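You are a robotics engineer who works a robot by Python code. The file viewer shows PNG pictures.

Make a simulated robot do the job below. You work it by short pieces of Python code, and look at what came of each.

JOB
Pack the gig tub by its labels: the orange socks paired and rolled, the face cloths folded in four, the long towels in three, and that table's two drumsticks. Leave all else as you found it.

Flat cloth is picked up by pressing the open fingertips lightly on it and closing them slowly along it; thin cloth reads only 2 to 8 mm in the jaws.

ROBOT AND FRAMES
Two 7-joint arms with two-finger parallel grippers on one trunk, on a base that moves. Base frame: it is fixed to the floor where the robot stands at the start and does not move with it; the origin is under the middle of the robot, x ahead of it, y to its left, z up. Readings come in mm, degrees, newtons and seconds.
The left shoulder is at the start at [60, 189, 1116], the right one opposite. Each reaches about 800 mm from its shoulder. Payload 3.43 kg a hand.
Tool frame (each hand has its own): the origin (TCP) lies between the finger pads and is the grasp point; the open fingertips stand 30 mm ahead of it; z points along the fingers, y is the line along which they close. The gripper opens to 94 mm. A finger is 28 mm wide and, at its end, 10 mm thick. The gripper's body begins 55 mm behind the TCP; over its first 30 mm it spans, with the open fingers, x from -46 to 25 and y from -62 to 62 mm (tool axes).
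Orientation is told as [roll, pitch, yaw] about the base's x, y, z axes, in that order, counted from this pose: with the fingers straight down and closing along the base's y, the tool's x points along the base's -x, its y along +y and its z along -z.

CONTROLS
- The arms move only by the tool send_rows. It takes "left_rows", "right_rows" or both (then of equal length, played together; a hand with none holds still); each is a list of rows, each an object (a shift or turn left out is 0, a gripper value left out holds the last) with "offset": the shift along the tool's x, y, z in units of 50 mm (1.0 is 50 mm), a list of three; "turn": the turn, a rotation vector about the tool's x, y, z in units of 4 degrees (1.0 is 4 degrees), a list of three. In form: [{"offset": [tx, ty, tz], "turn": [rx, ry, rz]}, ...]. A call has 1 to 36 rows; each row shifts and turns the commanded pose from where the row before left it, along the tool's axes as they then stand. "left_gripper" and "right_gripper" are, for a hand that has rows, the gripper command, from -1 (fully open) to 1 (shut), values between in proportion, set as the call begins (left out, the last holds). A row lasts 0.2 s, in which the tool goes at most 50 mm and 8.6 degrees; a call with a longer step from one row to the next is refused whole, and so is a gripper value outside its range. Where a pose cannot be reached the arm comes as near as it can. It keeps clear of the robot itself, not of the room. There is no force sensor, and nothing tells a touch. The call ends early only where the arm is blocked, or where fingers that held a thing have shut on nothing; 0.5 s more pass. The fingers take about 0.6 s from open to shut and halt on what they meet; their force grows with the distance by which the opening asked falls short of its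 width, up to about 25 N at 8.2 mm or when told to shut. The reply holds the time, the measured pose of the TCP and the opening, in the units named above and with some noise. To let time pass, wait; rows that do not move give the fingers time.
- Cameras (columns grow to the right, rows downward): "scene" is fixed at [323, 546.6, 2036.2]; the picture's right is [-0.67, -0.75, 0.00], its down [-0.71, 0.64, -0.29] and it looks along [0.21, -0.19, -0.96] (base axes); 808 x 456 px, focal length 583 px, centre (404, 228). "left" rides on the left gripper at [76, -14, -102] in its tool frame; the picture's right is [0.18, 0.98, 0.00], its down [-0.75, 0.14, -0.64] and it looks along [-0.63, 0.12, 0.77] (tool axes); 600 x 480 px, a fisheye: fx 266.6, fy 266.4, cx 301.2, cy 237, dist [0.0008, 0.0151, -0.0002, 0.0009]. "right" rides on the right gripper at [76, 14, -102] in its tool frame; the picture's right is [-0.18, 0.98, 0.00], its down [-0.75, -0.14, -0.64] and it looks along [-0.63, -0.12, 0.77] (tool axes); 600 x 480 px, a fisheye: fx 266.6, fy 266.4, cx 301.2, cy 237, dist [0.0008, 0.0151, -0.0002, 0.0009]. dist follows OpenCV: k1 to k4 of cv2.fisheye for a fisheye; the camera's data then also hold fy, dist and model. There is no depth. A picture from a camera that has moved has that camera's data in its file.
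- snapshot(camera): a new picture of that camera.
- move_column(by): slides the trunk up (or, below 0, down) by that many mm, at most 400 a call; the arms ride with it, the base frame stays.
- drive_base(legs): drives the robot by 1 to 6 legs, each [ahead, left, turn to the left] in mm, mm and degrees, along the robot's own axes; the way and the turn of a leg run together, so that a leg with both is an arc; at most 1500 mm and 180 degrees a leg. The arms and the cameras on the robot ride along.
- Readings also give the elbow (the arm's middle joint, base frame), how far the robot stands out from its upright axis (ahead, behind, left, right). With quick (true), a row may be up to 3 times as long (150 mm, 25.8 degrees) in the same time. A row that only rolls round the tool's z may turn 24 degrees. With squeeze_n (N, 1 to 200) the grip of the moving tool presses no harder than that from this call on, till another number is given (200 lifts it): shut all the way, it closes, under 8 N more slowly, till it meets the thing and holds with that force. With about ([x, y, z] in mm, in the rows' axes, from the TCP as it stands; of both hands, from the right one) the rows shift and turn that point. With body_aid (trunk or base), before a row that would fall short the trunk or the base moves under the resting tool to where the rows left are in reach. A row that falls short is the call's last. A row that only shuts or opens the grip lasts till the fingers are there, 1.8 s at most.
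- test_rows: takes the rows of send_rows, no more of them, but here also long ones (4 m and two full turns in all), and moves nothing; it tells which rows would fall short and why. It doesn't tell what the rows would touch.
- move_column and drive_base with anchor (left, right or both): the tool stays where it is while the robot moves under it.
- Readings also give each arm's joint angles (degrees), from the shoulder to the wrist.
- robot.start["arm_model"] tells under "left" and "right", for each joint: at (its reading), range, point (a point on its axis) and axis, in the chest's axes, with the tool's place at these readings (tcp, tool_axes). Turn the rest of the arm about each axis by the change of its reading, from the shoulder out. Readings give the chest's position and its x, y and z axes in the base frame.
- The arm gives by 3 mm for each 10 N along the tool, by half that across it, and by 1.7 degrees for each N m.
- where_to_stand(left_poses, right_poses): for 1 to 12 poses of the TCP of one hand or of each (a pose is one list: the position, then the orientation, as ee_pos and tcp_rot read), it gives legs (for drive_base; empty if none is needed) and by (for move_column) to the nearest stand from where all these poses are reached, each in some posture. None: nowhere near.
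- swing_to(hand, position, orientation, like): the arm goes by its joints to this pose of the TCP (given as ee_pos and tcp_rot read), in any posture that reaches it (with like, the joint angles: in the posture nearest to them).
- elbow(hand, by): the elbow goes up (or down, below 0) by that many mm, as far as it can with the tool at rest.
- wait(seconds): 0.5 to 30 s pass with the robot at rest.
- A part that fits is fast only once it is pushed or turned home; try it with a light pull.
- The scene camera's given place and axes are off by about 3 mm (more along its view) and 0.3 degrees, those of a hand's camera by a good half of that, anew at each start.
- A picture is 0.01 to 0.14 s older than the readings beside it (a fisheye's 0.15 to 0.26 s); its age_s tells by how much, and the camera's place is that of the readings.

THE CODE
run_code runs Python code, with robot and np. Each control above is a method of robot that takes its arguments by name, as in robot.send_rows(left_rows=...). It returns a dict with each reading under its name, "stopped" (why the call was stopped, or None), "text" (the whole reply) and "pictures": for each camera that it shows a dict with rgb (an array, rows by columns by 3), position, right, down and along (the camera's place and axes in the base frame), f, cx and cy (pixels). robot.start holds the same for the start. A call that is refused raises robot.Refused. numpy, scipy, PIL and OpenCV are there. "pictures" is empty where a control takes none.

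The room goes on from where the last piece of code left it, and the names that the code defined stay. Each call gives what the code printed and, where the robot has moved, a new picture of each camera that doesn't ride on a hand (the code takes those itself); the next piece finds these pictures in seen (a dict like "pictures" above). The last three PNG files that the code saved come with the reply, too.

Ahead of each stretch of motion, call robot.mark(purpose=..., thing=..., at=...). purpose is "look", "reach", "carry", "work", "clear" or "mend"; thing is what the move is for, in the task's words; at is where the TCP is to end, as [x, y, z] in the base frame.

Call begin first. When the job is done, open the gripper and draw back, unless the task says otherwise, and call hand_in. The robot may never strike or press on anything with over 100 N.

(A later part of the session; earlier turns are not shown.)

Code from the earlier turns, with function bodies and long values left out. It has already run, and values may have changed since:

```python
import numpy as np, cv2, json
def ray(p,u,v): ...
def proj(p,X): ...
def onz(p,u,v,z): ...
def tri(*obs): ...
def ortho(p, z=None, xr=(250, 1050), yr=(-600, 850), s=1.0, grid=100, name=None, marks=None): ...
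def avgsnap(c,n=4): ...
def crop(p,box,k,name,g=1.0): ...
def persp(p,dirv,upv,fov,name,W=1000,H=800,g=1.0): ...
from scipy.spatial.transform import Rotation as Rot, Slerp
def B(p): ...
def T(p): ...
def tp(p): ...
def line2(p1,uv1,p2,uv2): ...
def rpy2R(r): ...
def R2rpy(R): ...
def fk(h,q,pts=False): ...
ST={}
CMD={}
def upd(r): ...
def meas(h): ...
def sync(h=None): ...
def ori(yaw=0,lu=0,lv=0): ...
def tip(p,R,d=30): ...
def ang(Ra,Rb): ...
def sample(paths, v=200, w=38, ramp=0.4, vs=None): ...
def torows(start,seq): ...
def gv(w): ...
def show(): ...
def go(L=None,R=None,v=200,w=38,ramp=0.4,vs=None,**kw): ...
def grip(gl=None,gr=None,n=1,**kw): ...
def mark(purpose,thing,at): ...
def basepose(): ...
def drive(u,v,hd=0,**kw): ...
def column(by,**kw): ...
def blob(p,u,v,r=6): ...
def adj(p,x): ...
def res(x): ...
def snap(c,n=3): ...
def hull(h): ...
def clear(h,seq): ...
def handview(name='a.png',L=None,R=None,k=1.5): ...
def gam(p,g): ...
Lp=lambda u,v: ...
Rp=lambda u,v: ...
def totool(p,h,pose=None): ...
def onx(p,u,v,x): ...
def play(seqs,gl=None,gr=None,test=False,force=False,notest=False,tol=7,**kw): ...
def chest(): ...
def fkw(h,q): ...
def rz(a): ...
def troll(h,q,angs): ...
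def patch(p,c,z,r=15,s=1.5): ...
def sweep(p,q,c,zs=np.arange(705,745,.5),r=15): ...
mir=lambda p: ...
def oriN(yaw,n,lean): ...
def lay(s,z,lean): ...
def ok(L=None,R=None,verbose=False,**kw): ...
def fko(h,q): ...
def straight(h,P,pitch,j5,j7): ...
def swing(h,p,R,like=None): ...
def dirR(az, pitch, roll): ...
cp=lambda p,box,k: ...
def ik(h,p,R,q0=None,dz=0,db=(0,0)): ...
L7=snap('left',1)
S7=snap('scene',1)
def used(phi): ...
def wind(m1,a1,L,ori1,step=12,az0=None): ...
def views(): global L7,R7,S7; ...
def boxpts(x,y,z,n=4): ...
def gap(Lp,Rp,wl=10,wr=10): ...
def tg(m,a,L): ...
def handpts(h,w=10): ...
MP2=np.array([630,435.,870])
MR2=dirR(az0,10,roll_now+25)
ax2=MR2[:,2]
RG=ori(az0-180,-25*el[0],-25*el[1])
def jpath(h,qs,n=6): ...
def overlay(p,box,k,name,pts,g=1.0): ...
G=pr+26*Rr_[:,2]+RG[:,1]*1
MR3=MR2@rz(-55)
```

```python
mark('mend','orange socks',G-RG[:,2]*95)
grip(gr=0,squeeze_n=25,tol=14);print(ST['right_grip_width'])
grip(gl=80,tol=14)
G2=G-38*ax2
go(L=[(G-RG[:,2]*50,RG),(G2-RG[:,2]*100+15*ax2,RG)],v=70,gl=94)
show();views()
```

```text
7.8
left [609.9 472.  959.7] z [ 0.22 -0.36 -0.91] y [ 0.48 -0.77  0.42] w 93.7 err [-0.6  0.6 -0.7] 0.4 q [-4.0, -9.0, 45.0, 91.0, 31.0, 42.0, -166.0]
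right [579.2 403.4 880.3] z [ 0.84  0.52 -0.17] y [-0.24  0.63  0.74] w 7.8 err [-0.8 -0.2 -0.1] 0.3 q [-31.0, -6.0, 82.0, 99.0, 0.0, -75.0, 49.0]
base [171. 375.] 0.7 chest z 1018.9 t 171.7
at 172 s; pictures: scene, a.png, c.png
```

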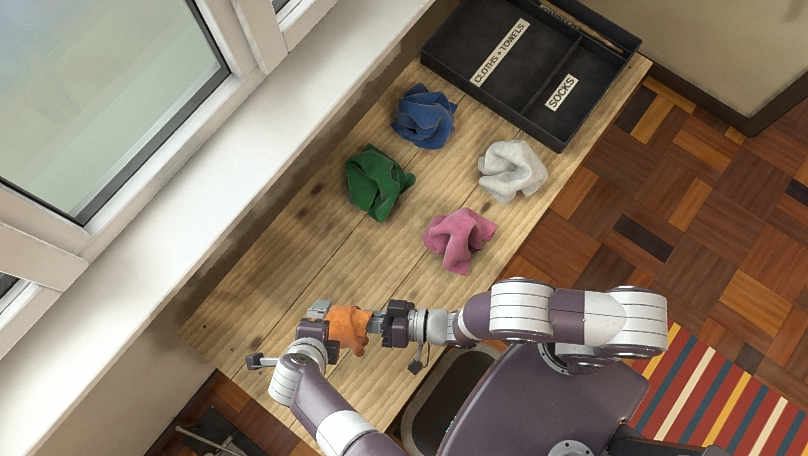

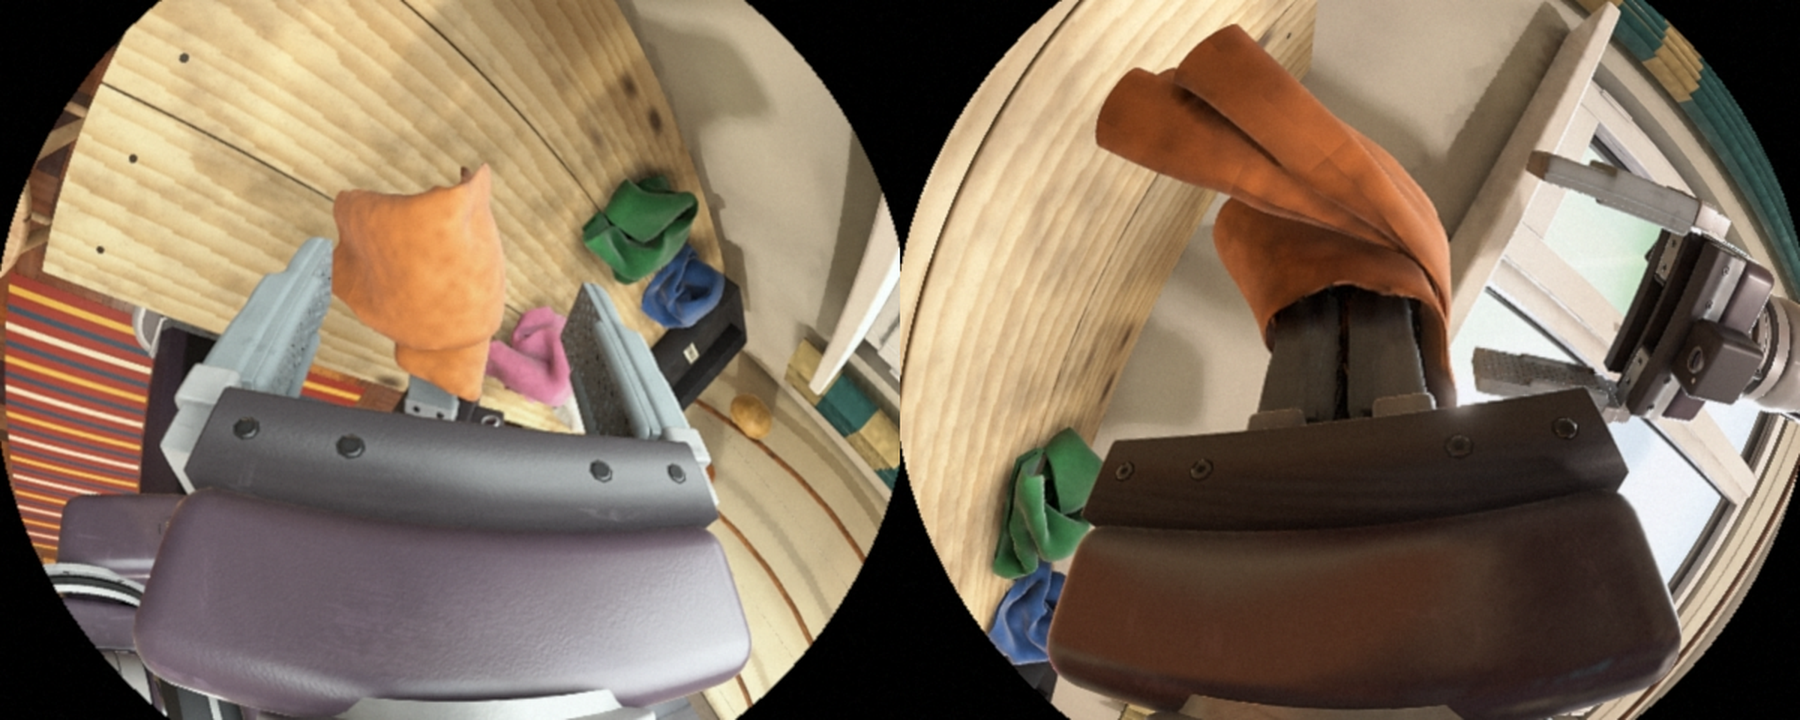

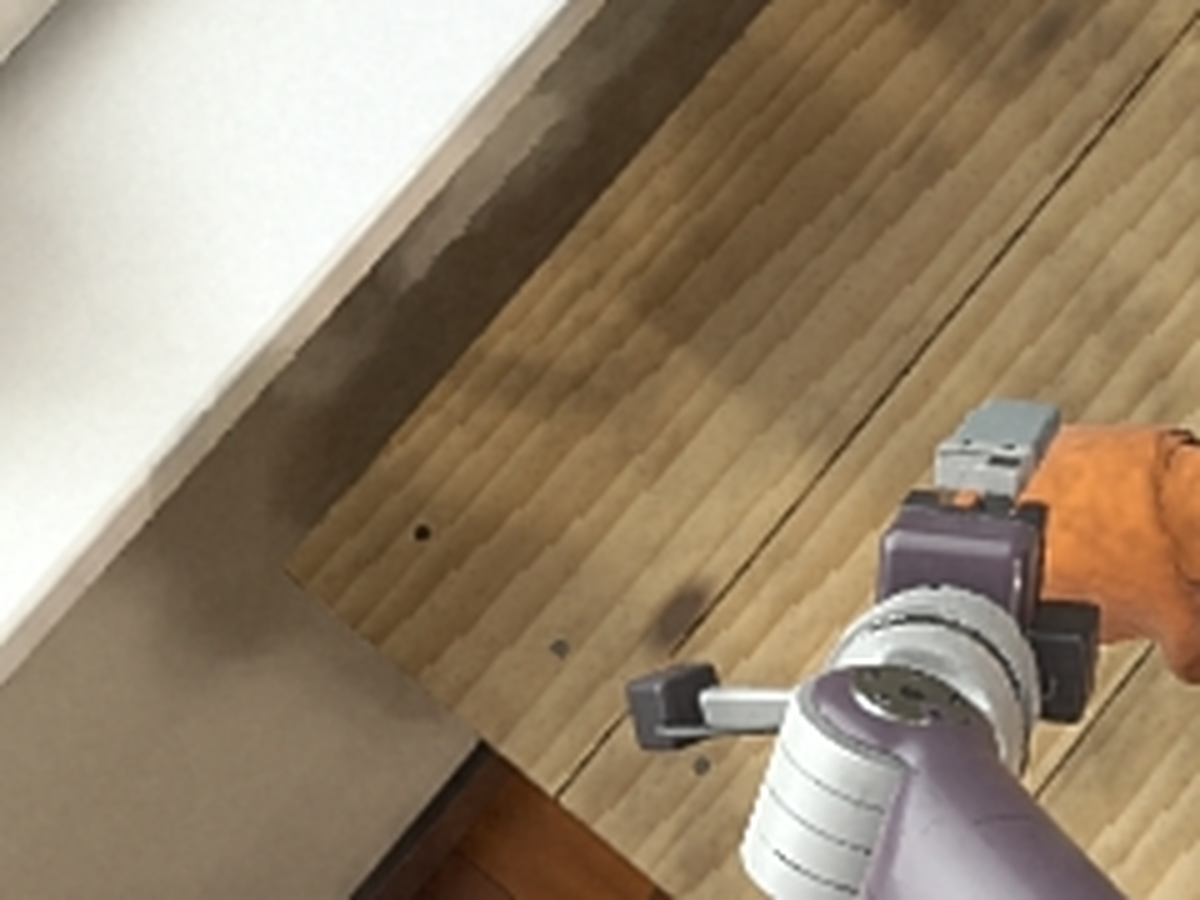

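```python
MR4=MR3@rz(100);MP4=MP2-60*ax2
print([gap(CMD['left'],(MP4,MR3@rz(a)),94,10) for a in(0,50,100,120)])
mark('work','orange socks',MP4)
go(R=[(MP4,MR4)],w=40)
show();views()
pr,Rr_=meas('right')
pts=[(z,pr+z*Rr_[:,2]) for z in(-30,0,30,50,70,90)]+[(f'R{z}',pr+z*Rr_[:,2]+47*RG[:,1]) for z in (30,50,70,90)]+[(f'L{z}',pr+z*Rr_[:,2]-47*RG[:,1]) for z in (30,50,70,90)]
overlay(L7,(180,90,400,290),5,'b.png',pts)
overlay(S7,(290,280,420,390),8,'c.png',pts)
```

```text
[59, 62, 58, 60]
left [610.3 471.9 959.6] z [ 0.22 -0.36 -0.91] y [ 0.48 -0.77  0.42] w 93.7 err [-0.2  0.5 -0.8] 0.5 q [-4.0, -9.0, 45.0, 91.0, 31.0, 42.0, -166.0]
right [580.1 403.5 880.5] z [ 0.84  0.52 -0.18] y [ 0.53 -0.68  0.51] w 7.8 err [ 0.2 -0.1  0.1] 0.2 q [-31.0, -5.0, 81.0, 100.0, -0.0, -75.0, 149.0]
base [171. 375.] 0.7 chest z 1018.9 t 175.2
at 175 s; pictures: scene, a.png, b.png, c.png
```

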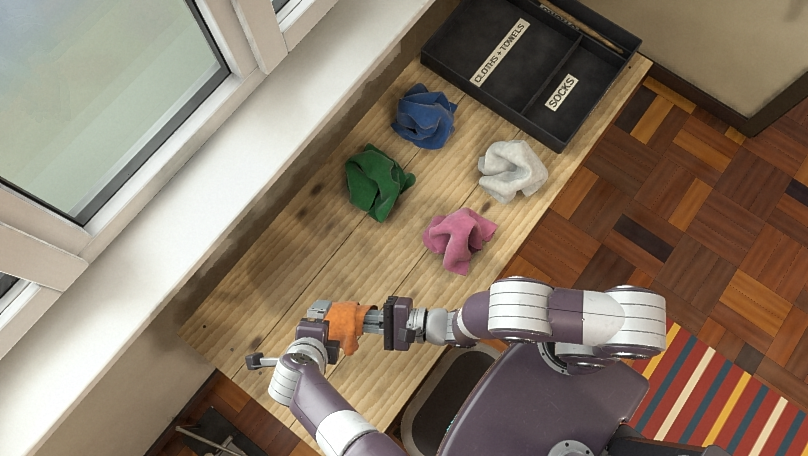

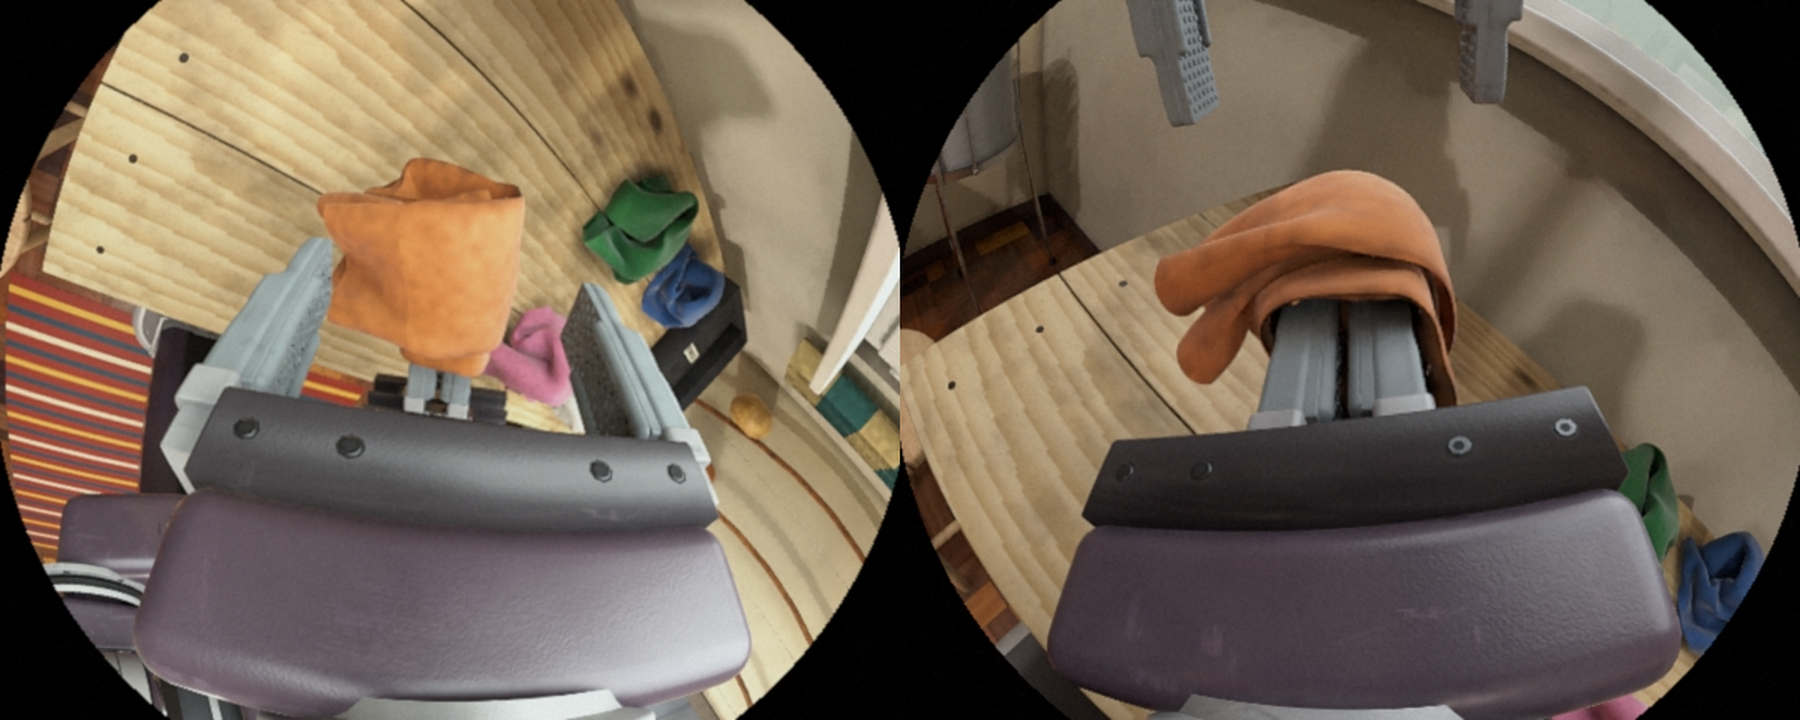

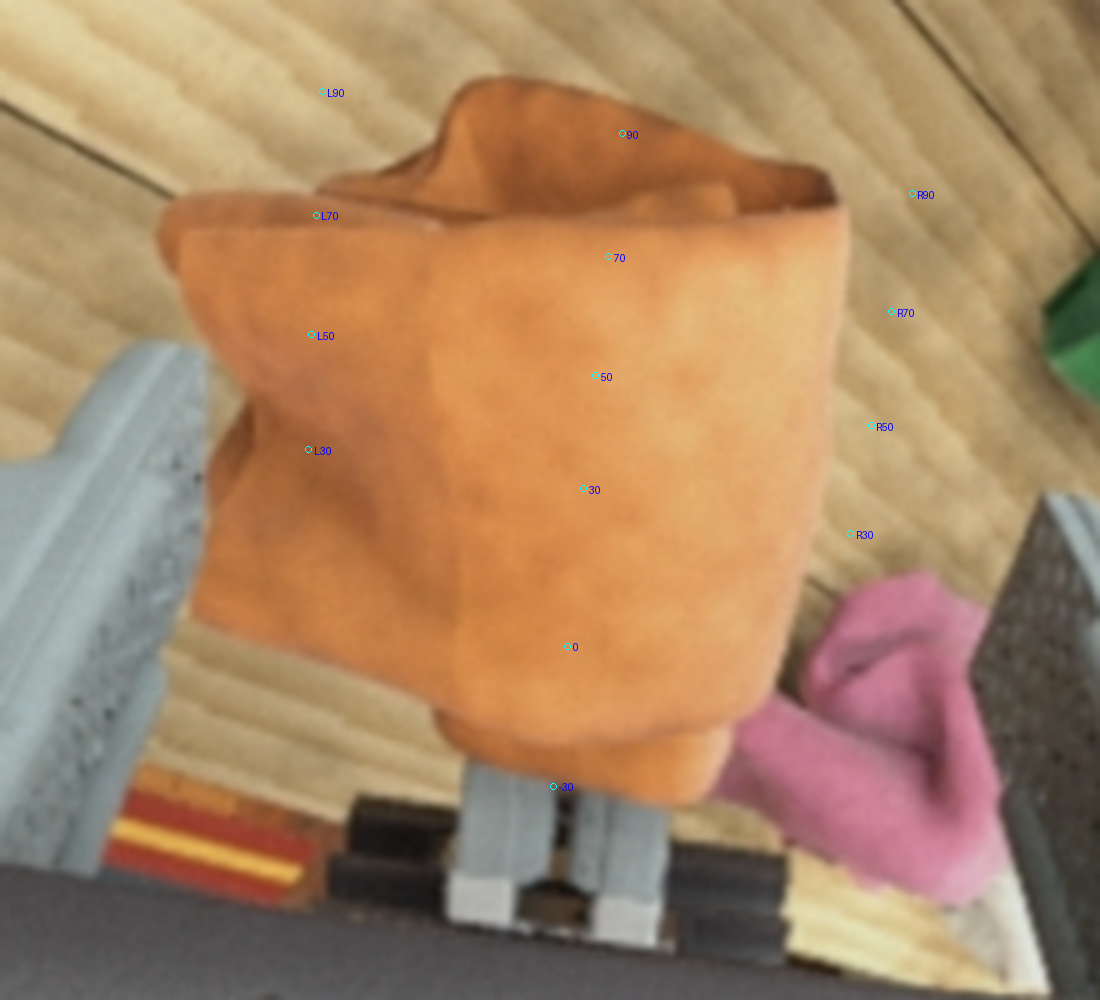

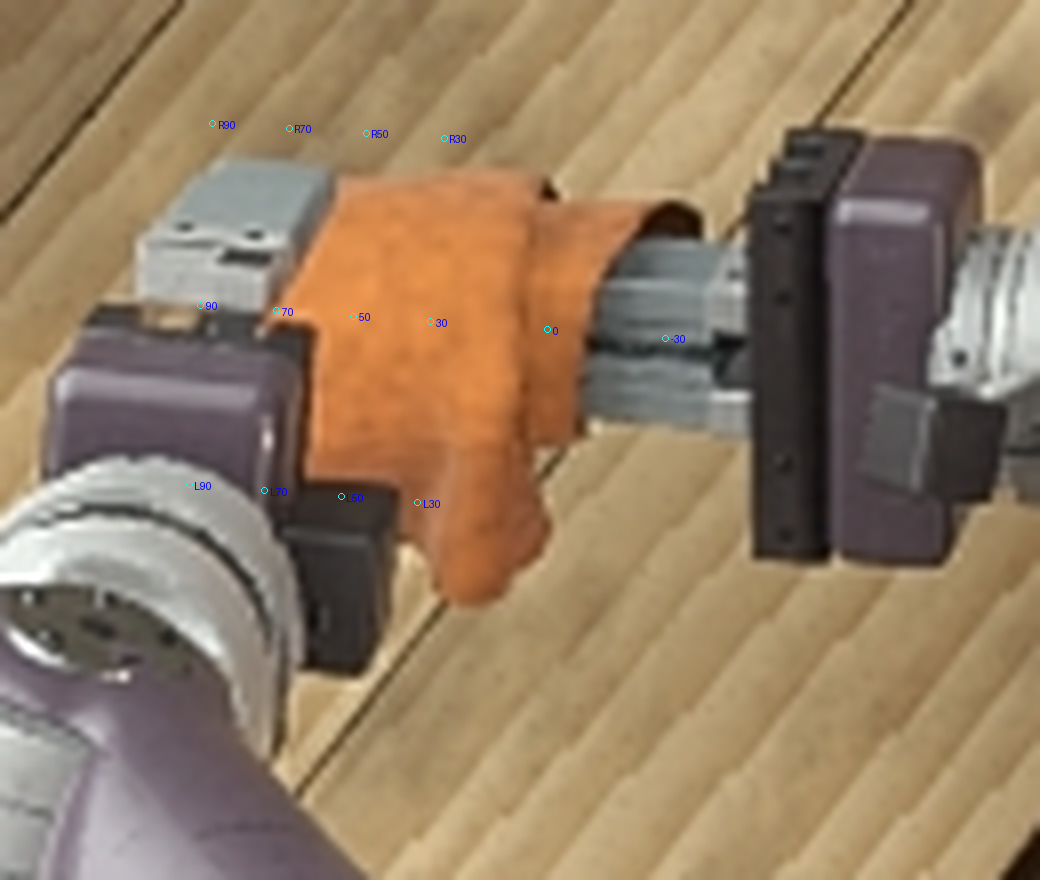

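```python
G3=pr+52*Rr_[:,2]-RG[:,1]*6
print(gap((G3,RG),CMD['right'],30,10))
mark('reach','orange socks',G3)
go(L=[(G3-RG[:,2]*70,RG),(G3+RG[:,2]*3,RG)],vs=[70,50])
handview('b.png')
go(L=[(G3+RG[:,2]*3+RG[:,1]*6,RG)],v=10,gl=30,squeeze_n=20)
show();views()
```

```text
7
STOPPED stopped in row 4 (left hand): the held thing left the tool; the commanded pose is now the measured one
left [625.4 431.7 868.2] z [ 0.22 -0.35 -0.91] y [ 0.48 -0.77  0.42] w 30.8 err [0. 0. 0.] 0.0 q [-11.0, 1.0, 54.0, 85.0, 40.0, 28.0, -171.0]
right [576.7 401.9 879.3] z [ 0.83  0.53 -0.18] y [ 0.54 -0.67  0.51] w 7.8 err [0. 0. 0.] 0.0 q [-31.0, -6.0, 81.0, 100.0, -1.0, -75.0, 149.0]
base [171. 375.] 0.7 chest z 1018.9 t 181.4
Traceback (most recent call last):
  File "code73", line 6, in <module>
    go(L=[(G3+RG[:,2]*3+RG[:,1]*6,RG)],v=10,gl=30,squeeze_n=20)
    ~~^^^^^^^^^^^^^^^^^^^^^^^^^^^^^^^^^^^^^^^^^^^^^^^^^^^^^^^^^
  File "code7", line 82, in go
    return play(sample(paths,v,w,ramp,vs),**kw)
  File "code23", line 22, in play
    print('STOPPED',r['stopped']);sync();show();raise Exception('stopped')
                                                ^^^^^^^^^^^^^^^^^^^^^^^^^^
Exception: stopped
at 181 s; pictures: scene, b.png
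```

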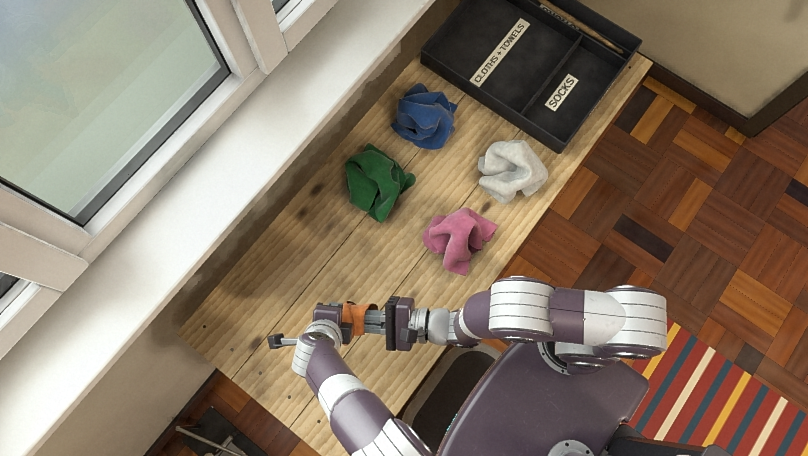

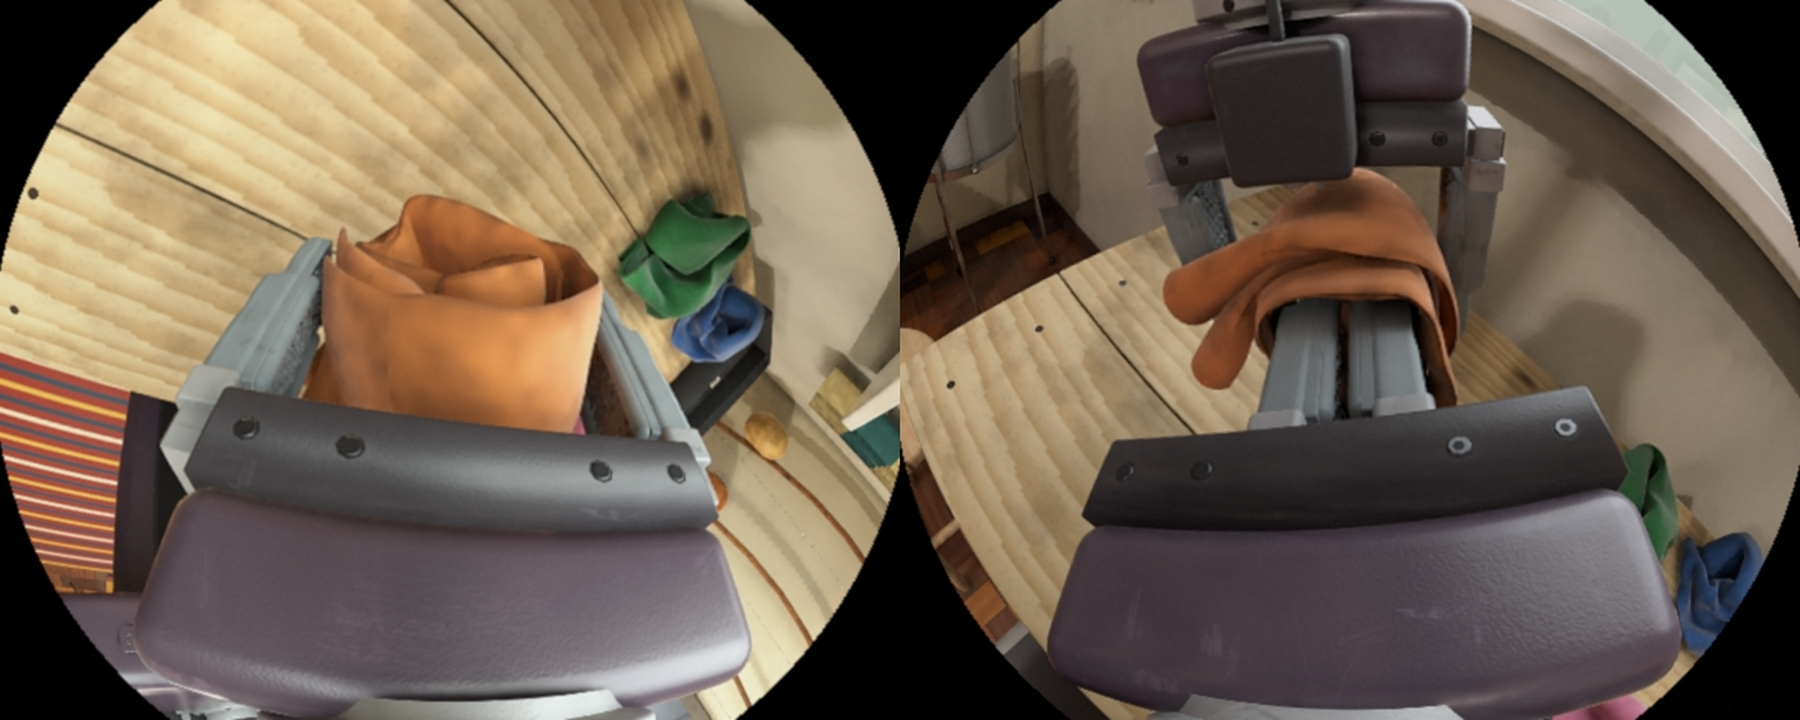

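```python
views()
```

```text
at 181 s; pictures: a.png, c.png
```

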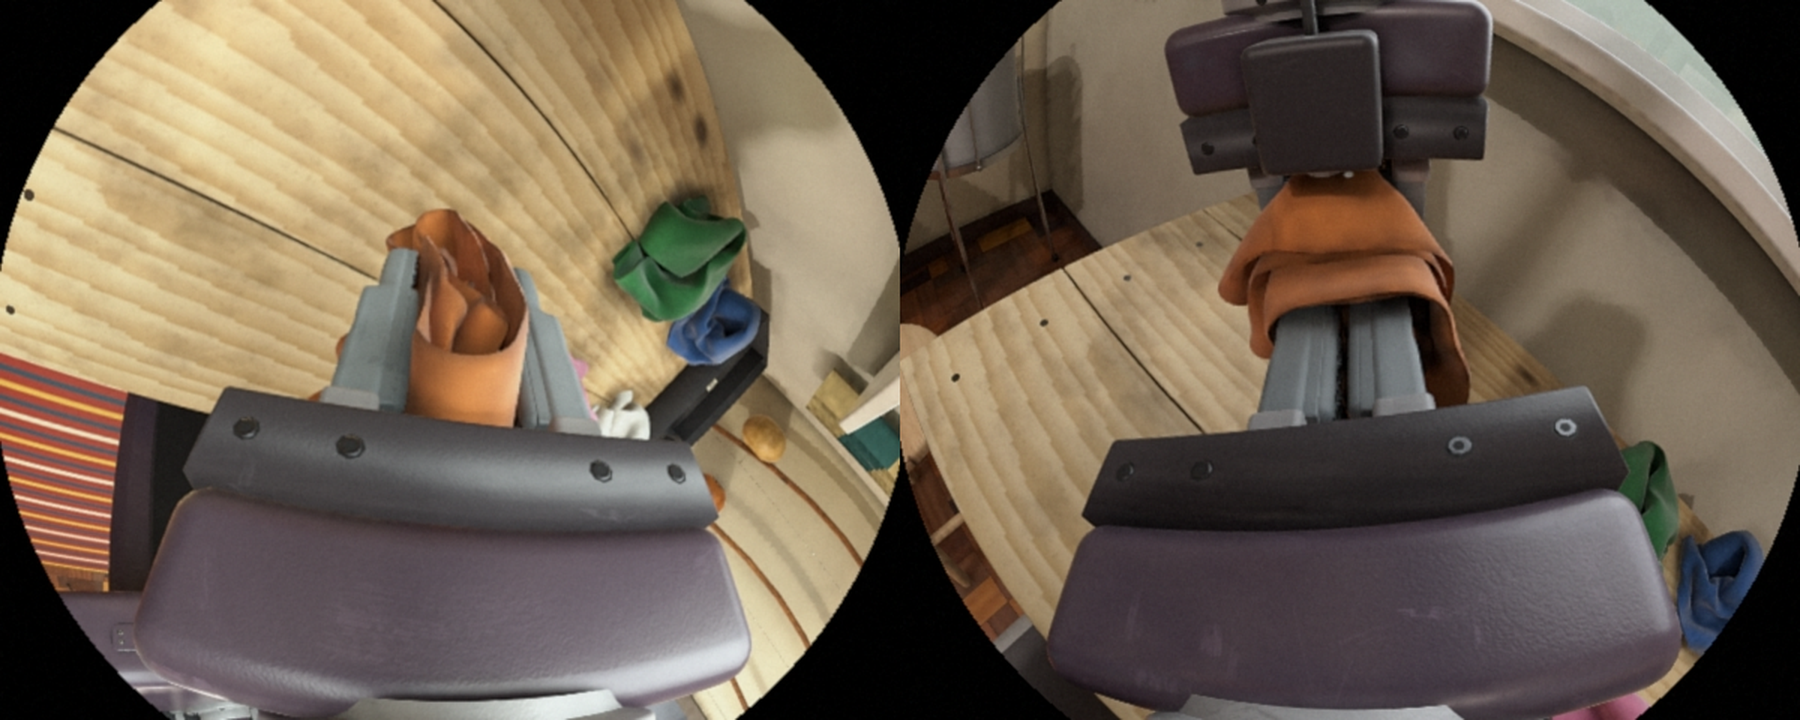

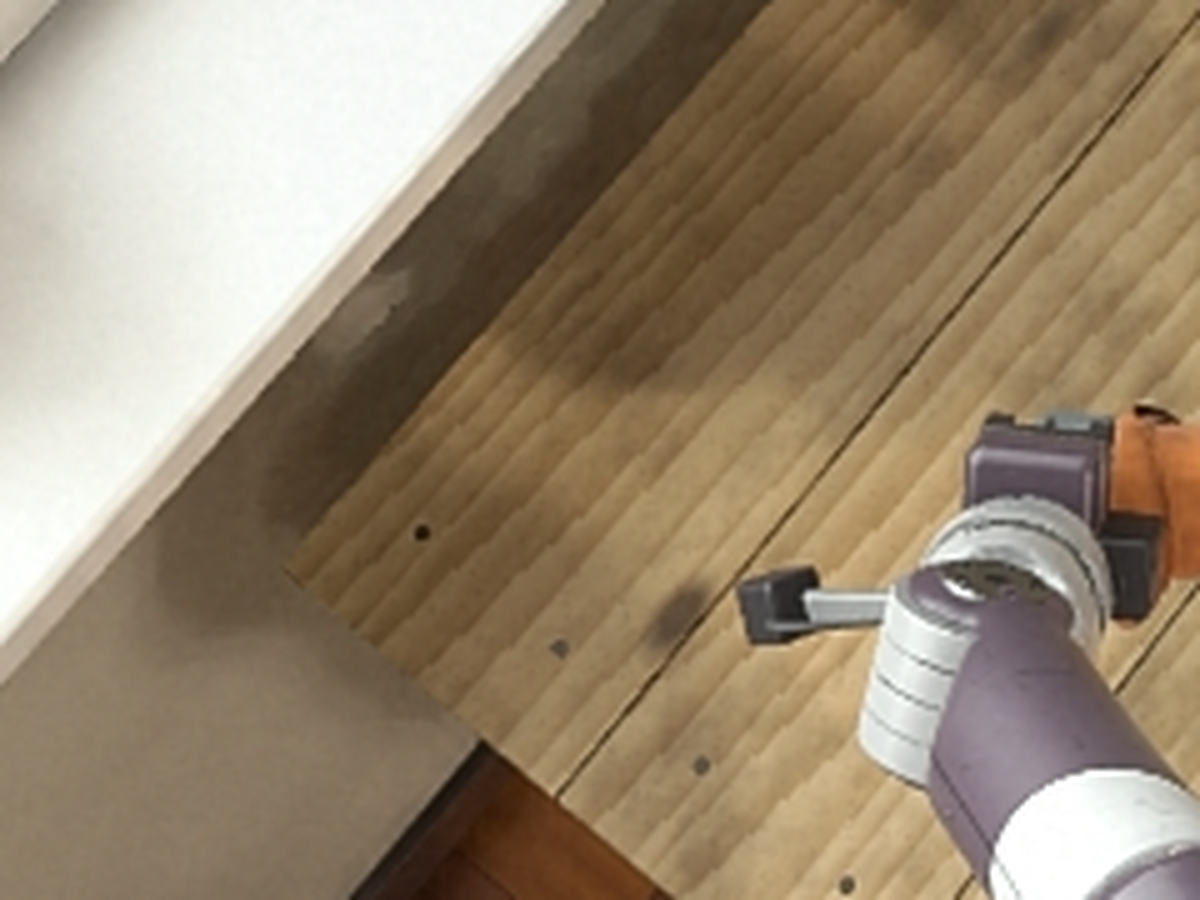

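```python
def trygo(**kw):
    try: return go(**kw)
    except Exception as e:
        if str(e)!='stopped': raise
pR,RR=CMD['right']
mark('clear','orange socks',pR-90*RR[:,2])
grip(gr=12.5,tol=14);print(ST['right_grip_width'])
trygo(L=[CMD['left']],R=[(pR-14*RR[:,2],RR)],v=25,gl=20,tol=14)
show();handview('b.png')
```

```text
11.2
left [624.6 431.8 868.2] z [ 0.22 -0.35 -0.91] y [ 0.48 -0.77  0.42] w 21.8 err [-0.8  0.1  0. ] 0.1 q [-11.0, 0.0, 56.0, 83.0, 40.0, 29.0, -171.0]
right [565.8 395.3 882.3] z [ 0.83  0.53 -0.18] y [ 0.54 -0.67  0.51] w 12.6 err [0.7 0.8 0.5] 0.2 q [-31.0, -5.0, 79.0, 105.0, -1.0, -79.0, 149.0]
base [171. 375.] 0.7 chest z 1022.0 t 183.3
at 183 s; pictures: scene, b.png
```

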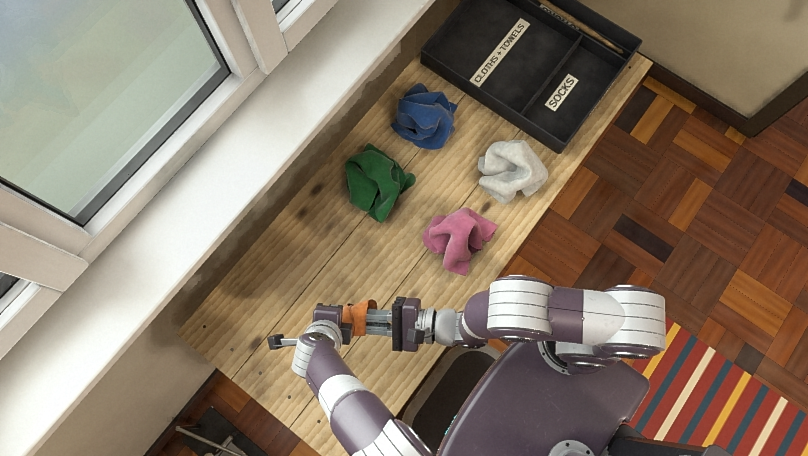

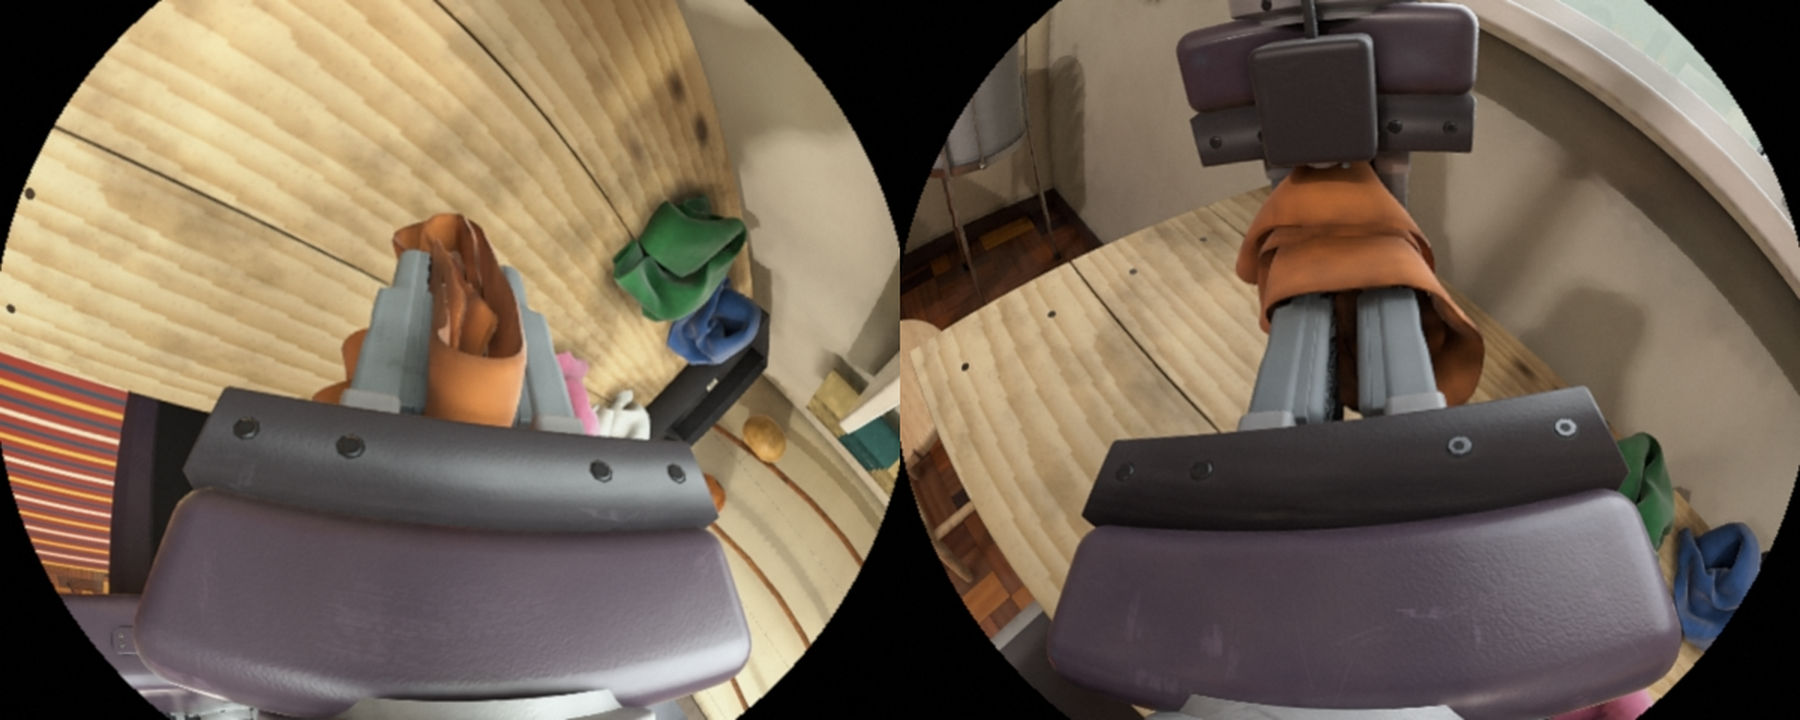

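```python
pl,Rl=CMD['left'];pR,RR=CMD['right']
mark('carry','orange socks',pl+60*RR[:,2])
trygo(L=[(pl+55*RR[:,2],Rl)],R=[(pR-15*RR[:,2],RR)],v=30,tol=14)
show();views()
```

```text
left [670.4 461.2 858.5] z [ 0.22 -0.35 -0.91] y [ 0.48 -0.77  0.42] w 21.8 err [-0.7  0.6  0.2] 0.1 q [-5.0, 9.0, 55.0, 72.0, 37.0, 34.0, -172.0]
right [553.  387.6 884.4] z [ 0.83  0.53 -0.18] y [ 0.54 -0.67  0.51] w 12.7 err [ 0.4  1.  -0.1] 0.1 q [-31.0, -4.0, 77.0, 109.0, -1.0, -82.0, 149.0]
base [171. 375.] 0.7 chest z 1022.8 t 186.1
at 186 s; pictures: scene, a.png, c.png
```

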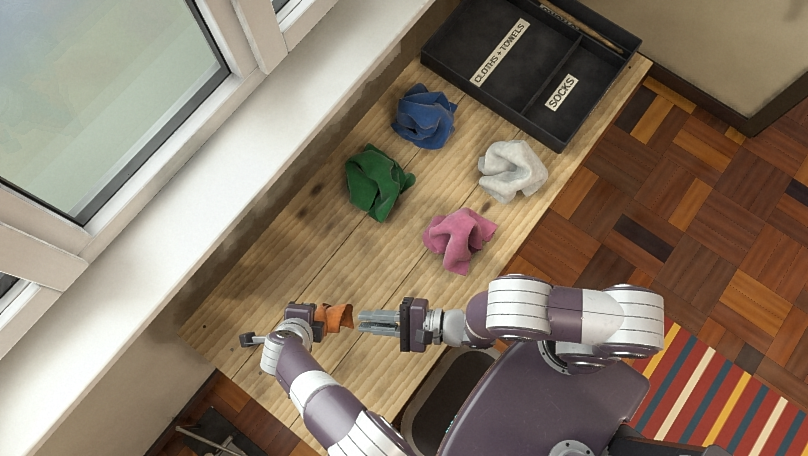

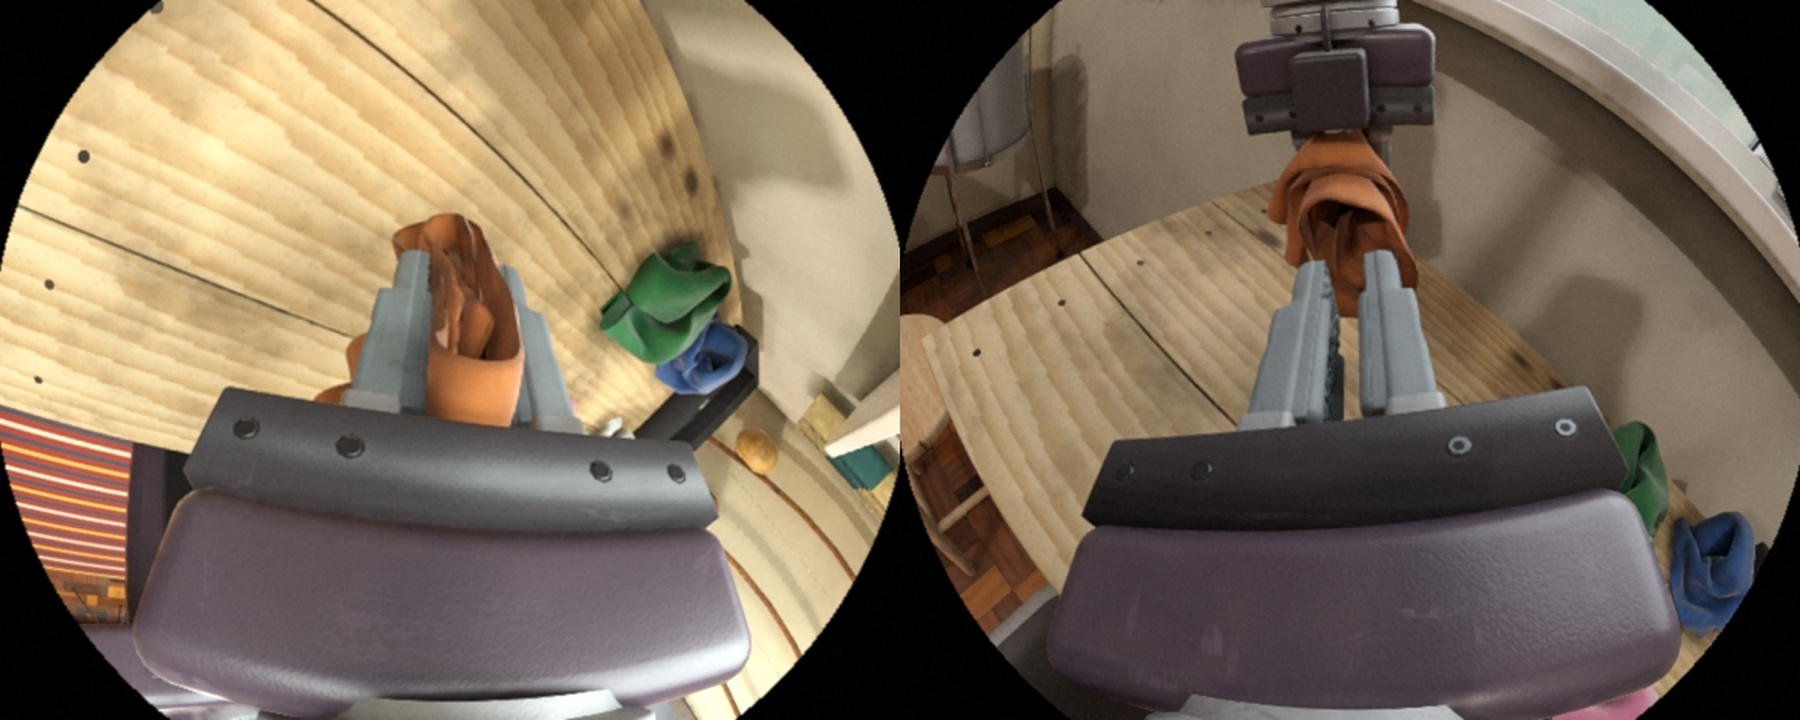

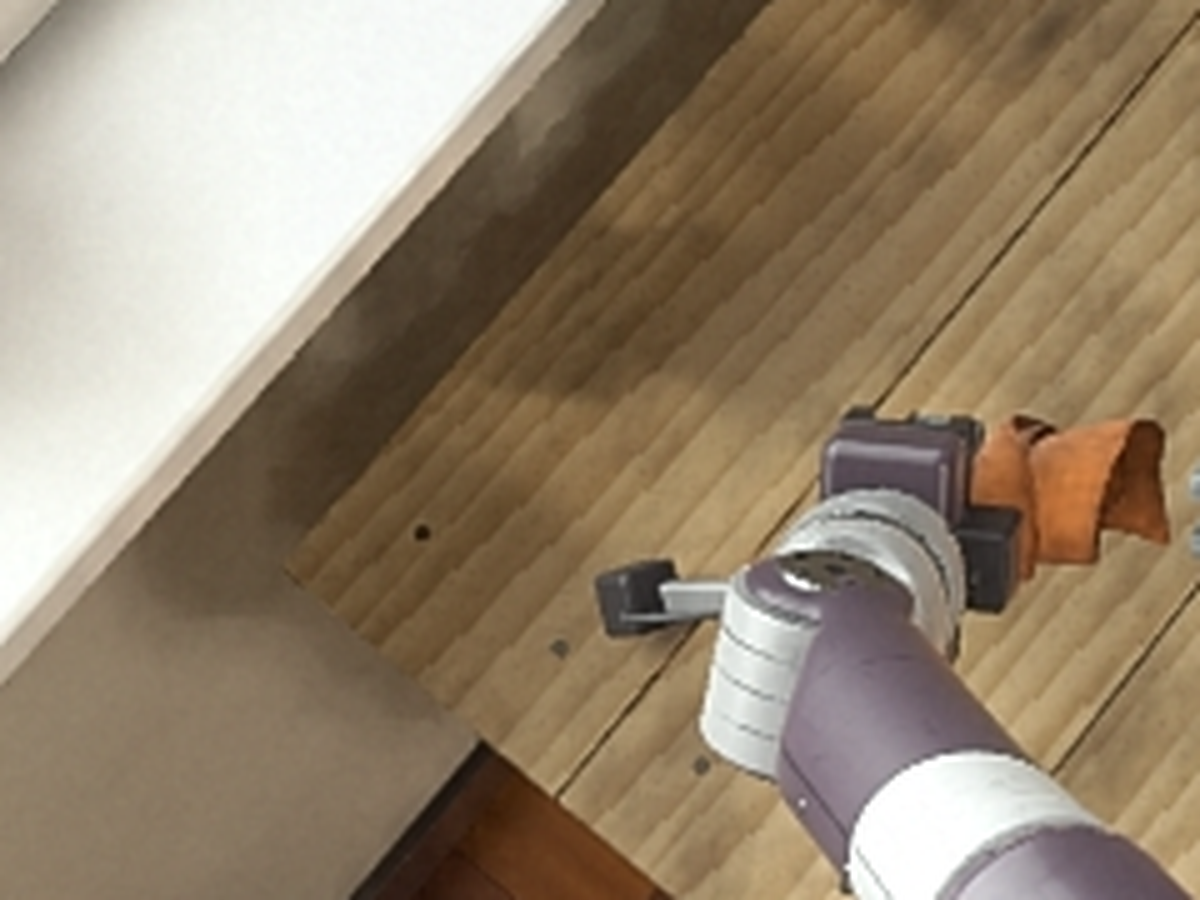

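```python
b,_=basepose()
Pr=np.array([b[0]+330,b[1]-260,930.]);qr,e=ik('right',Pr,ori(0),q0=[15,0,25,125,0,28,-15]);print(qr,e)
Wr=jpath('right',[[-15,-4,60,115,0,-45,100],qr],2);Wr[-1]=(Pr,ori(0))
for p,R in Wr: print(p.round(),R[:,2].round(2))
RS=ori(-90,22)
pl,Rl=CMD['left'];Pl=np.array([b[0]+380,b[1]+60,900.])
sl=Slerp([0,1],Rot.from_matrix([Rl,RS]))
Wl=[(pl+[10,15,15],sl(.1).as_matrix()),(pl+[-20,20,30],sl(.4).as_matrix()),((pl+Pl)/2+[-20,0,20],sl(.75).as_matrix()),(Pl,RS)]
print([gap(a,b_,22,12) for a,b_ in zip(Wl,Wr)])
g=ok(L=Wl,R=Wr,verbose=True,v=200,w=40);print(g)
if g:
    mark('carry','orange socks',(535,-350,780))
    go(L=Wl,R=Wr,v=200,w=40,tol=10);show()
    drive(175,-330,0);show()
    handview()
```

```text
[ 16.  -2.  20. 122.  -0.  40. -15.] 0.0
[588. 344. 869.] [ 0.84  0.37 -0.39]
[603. 291. 859.] [ 0.79  0.22 -0.58]
[586. 189. 873.] [ 0.46  0.   -0.89]
[501. 115. 930.] [ 0.  0. -1.]
[108, 112, 140, 208]
right hand would fall short: row 16, 19, 20, 21 (row 16: joint 4 at its end (1 is at the shoulder); short by 4.0 mm and 2.0 degrees; another posture of the arm reaches the last pose; with body_aid the robot looks for a place from which the rows are in reach)
False
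at 186 s; pictures: scene
```

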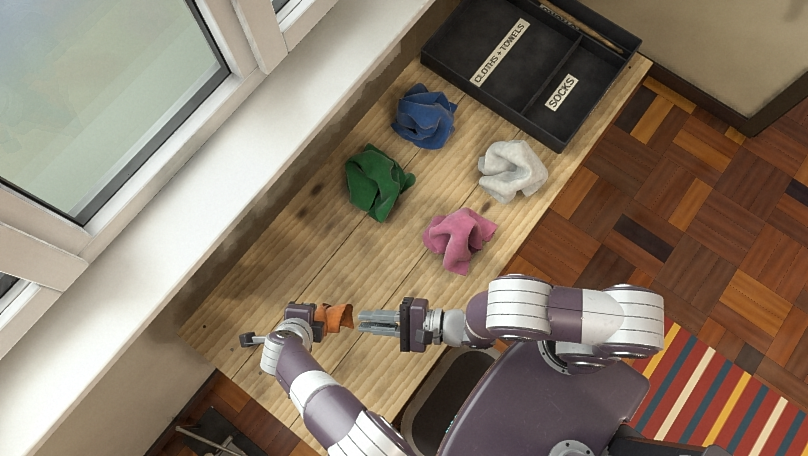

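```python
mark('clear','orange socks',Pr)
swing('right',Pr,ori(0),qr);show()
mark('carry','orange socks',(535,-350,780))
go(L=[(Pl,RS)],v=150,w=35)
drive(175,-330,0);show()
handview()
```

```text
left [670.1 461.  858.4] z [ 0.22 -0.35 -0.91] y [ 0.48 -0.77  0.42] w 21.8 err [-1.1  0.5  0.1] 0.1 q [-5.0, 9.0, 55.0, 72.0, 37.0, 34.0, -172.0]
right [500.5 115.5 930.3] z [-0.  0. -1.] y [-0.  1.  0.] w 12.7 err [0. 0. 0.] 0.0 q [16.0, -6.0, 26.0, 119.0, 0.0, 41.0, -16.0]
base [171. 375.] 0.7 chest z 1022.8 t 190.1
left [ 556.1 -250.9  899.8] z [ 0.38 -0.   -0.93] y [0.93 0.   0.38] w 21.6 err [0. 0. 0.] 0.0 q [-29.0, -9.0, 42.0, 112.0, -35.0, 18.0, -30.0]
right [ 507.5 -571.2  929.9] z [ 0.  0. -1.] y [-0.  1.  0.] w 12.7 err [0. 0. 0.] 0.0 q [16.0, -7.0, 28.0, 117.0, 0.0, 41.0, -16.0]
base [ 180. -312.] 0.5 chest z 1021.9 t 197.1
at 197 s; pictures: scene, a.png
```

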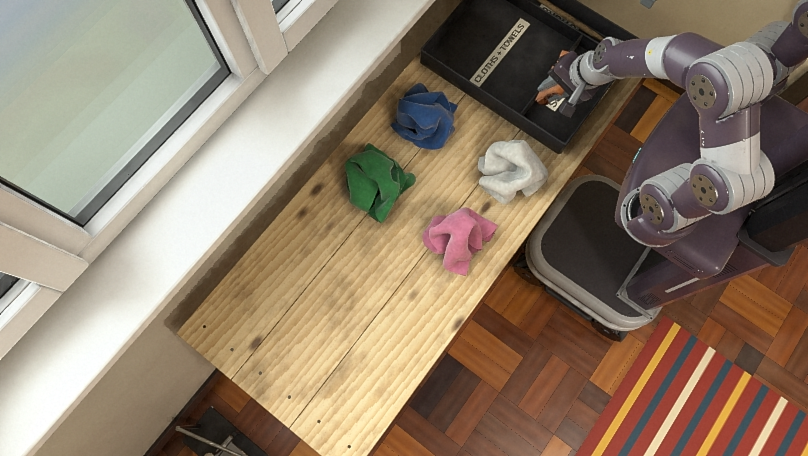

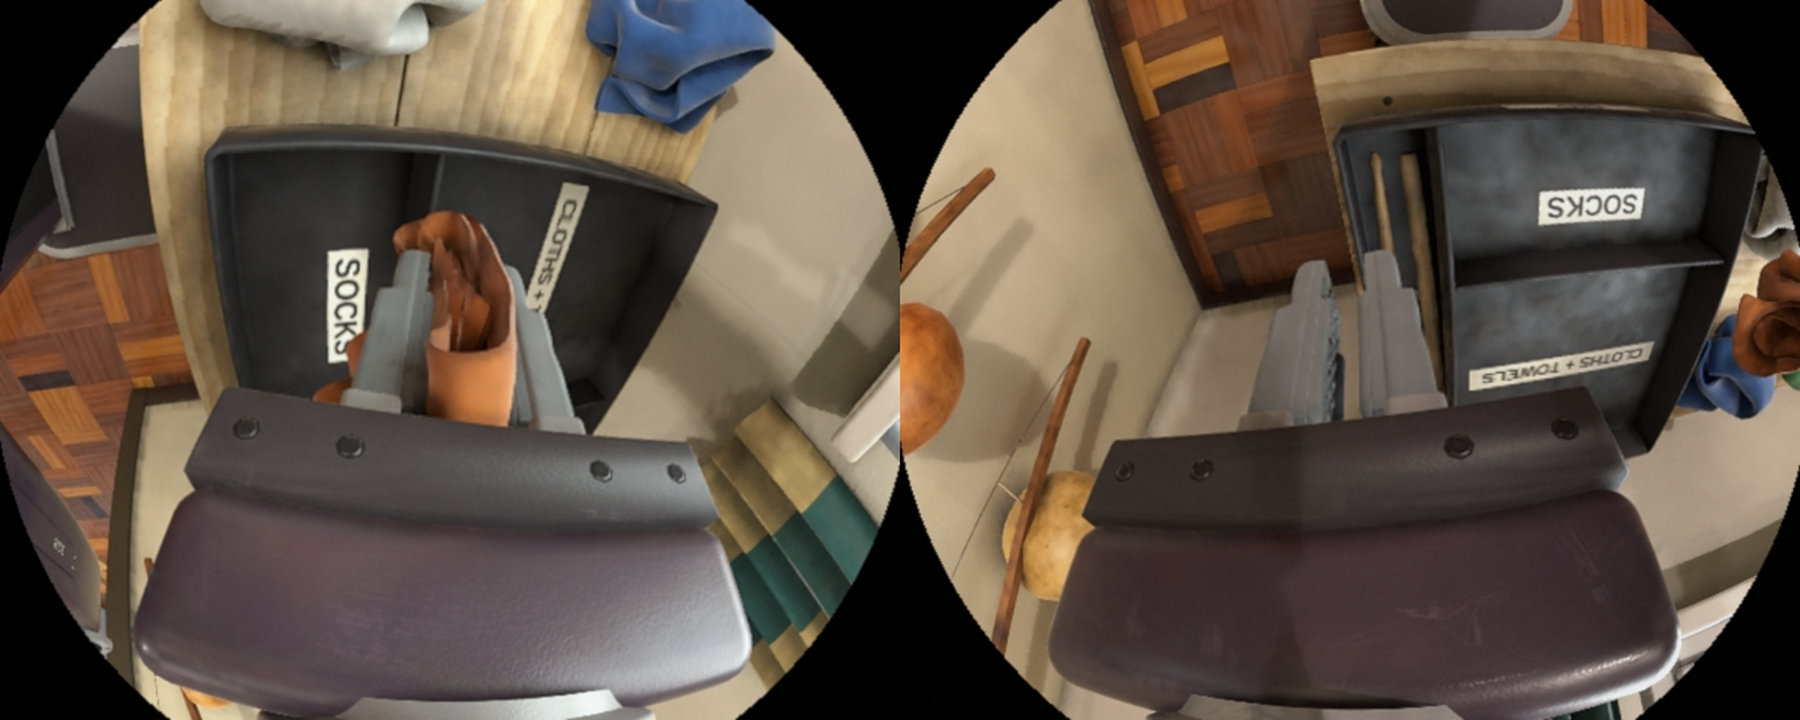

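```python
RS2=ori(-90,24,6)
mark('carry','orange socks',(535,-335,768))
go(L=[((540,-325,830),RS2),((535,-335,766),RS2)],vs=[130,50])
show();handview('b.png')
```

```text
left [ 534.8 -335.1  766.2] z [ 0.41  0.1  -0.91] y [ 0.91 -0.02  0.41] w 21.6 err [-0.2 -0.1  0.2] 0.1 q [-48.0, 6.0, 66.0, 85.0, -64.0, 24.0, 17.0]
right [ 507.4 -572.   929.5] z [ 0.  0. -1.] y [-0.  1.  0.] w 12.7 err [-0.1 -0.8 -0.4] 0.1 q [16.0, -7.0, 26.0, 118.0, 0.0, 43.0, -16.0]
base [ 180. -312.] 0.5 chest z 1011.9 t 200.6
at 201 s; pictures: scene, b.png
```

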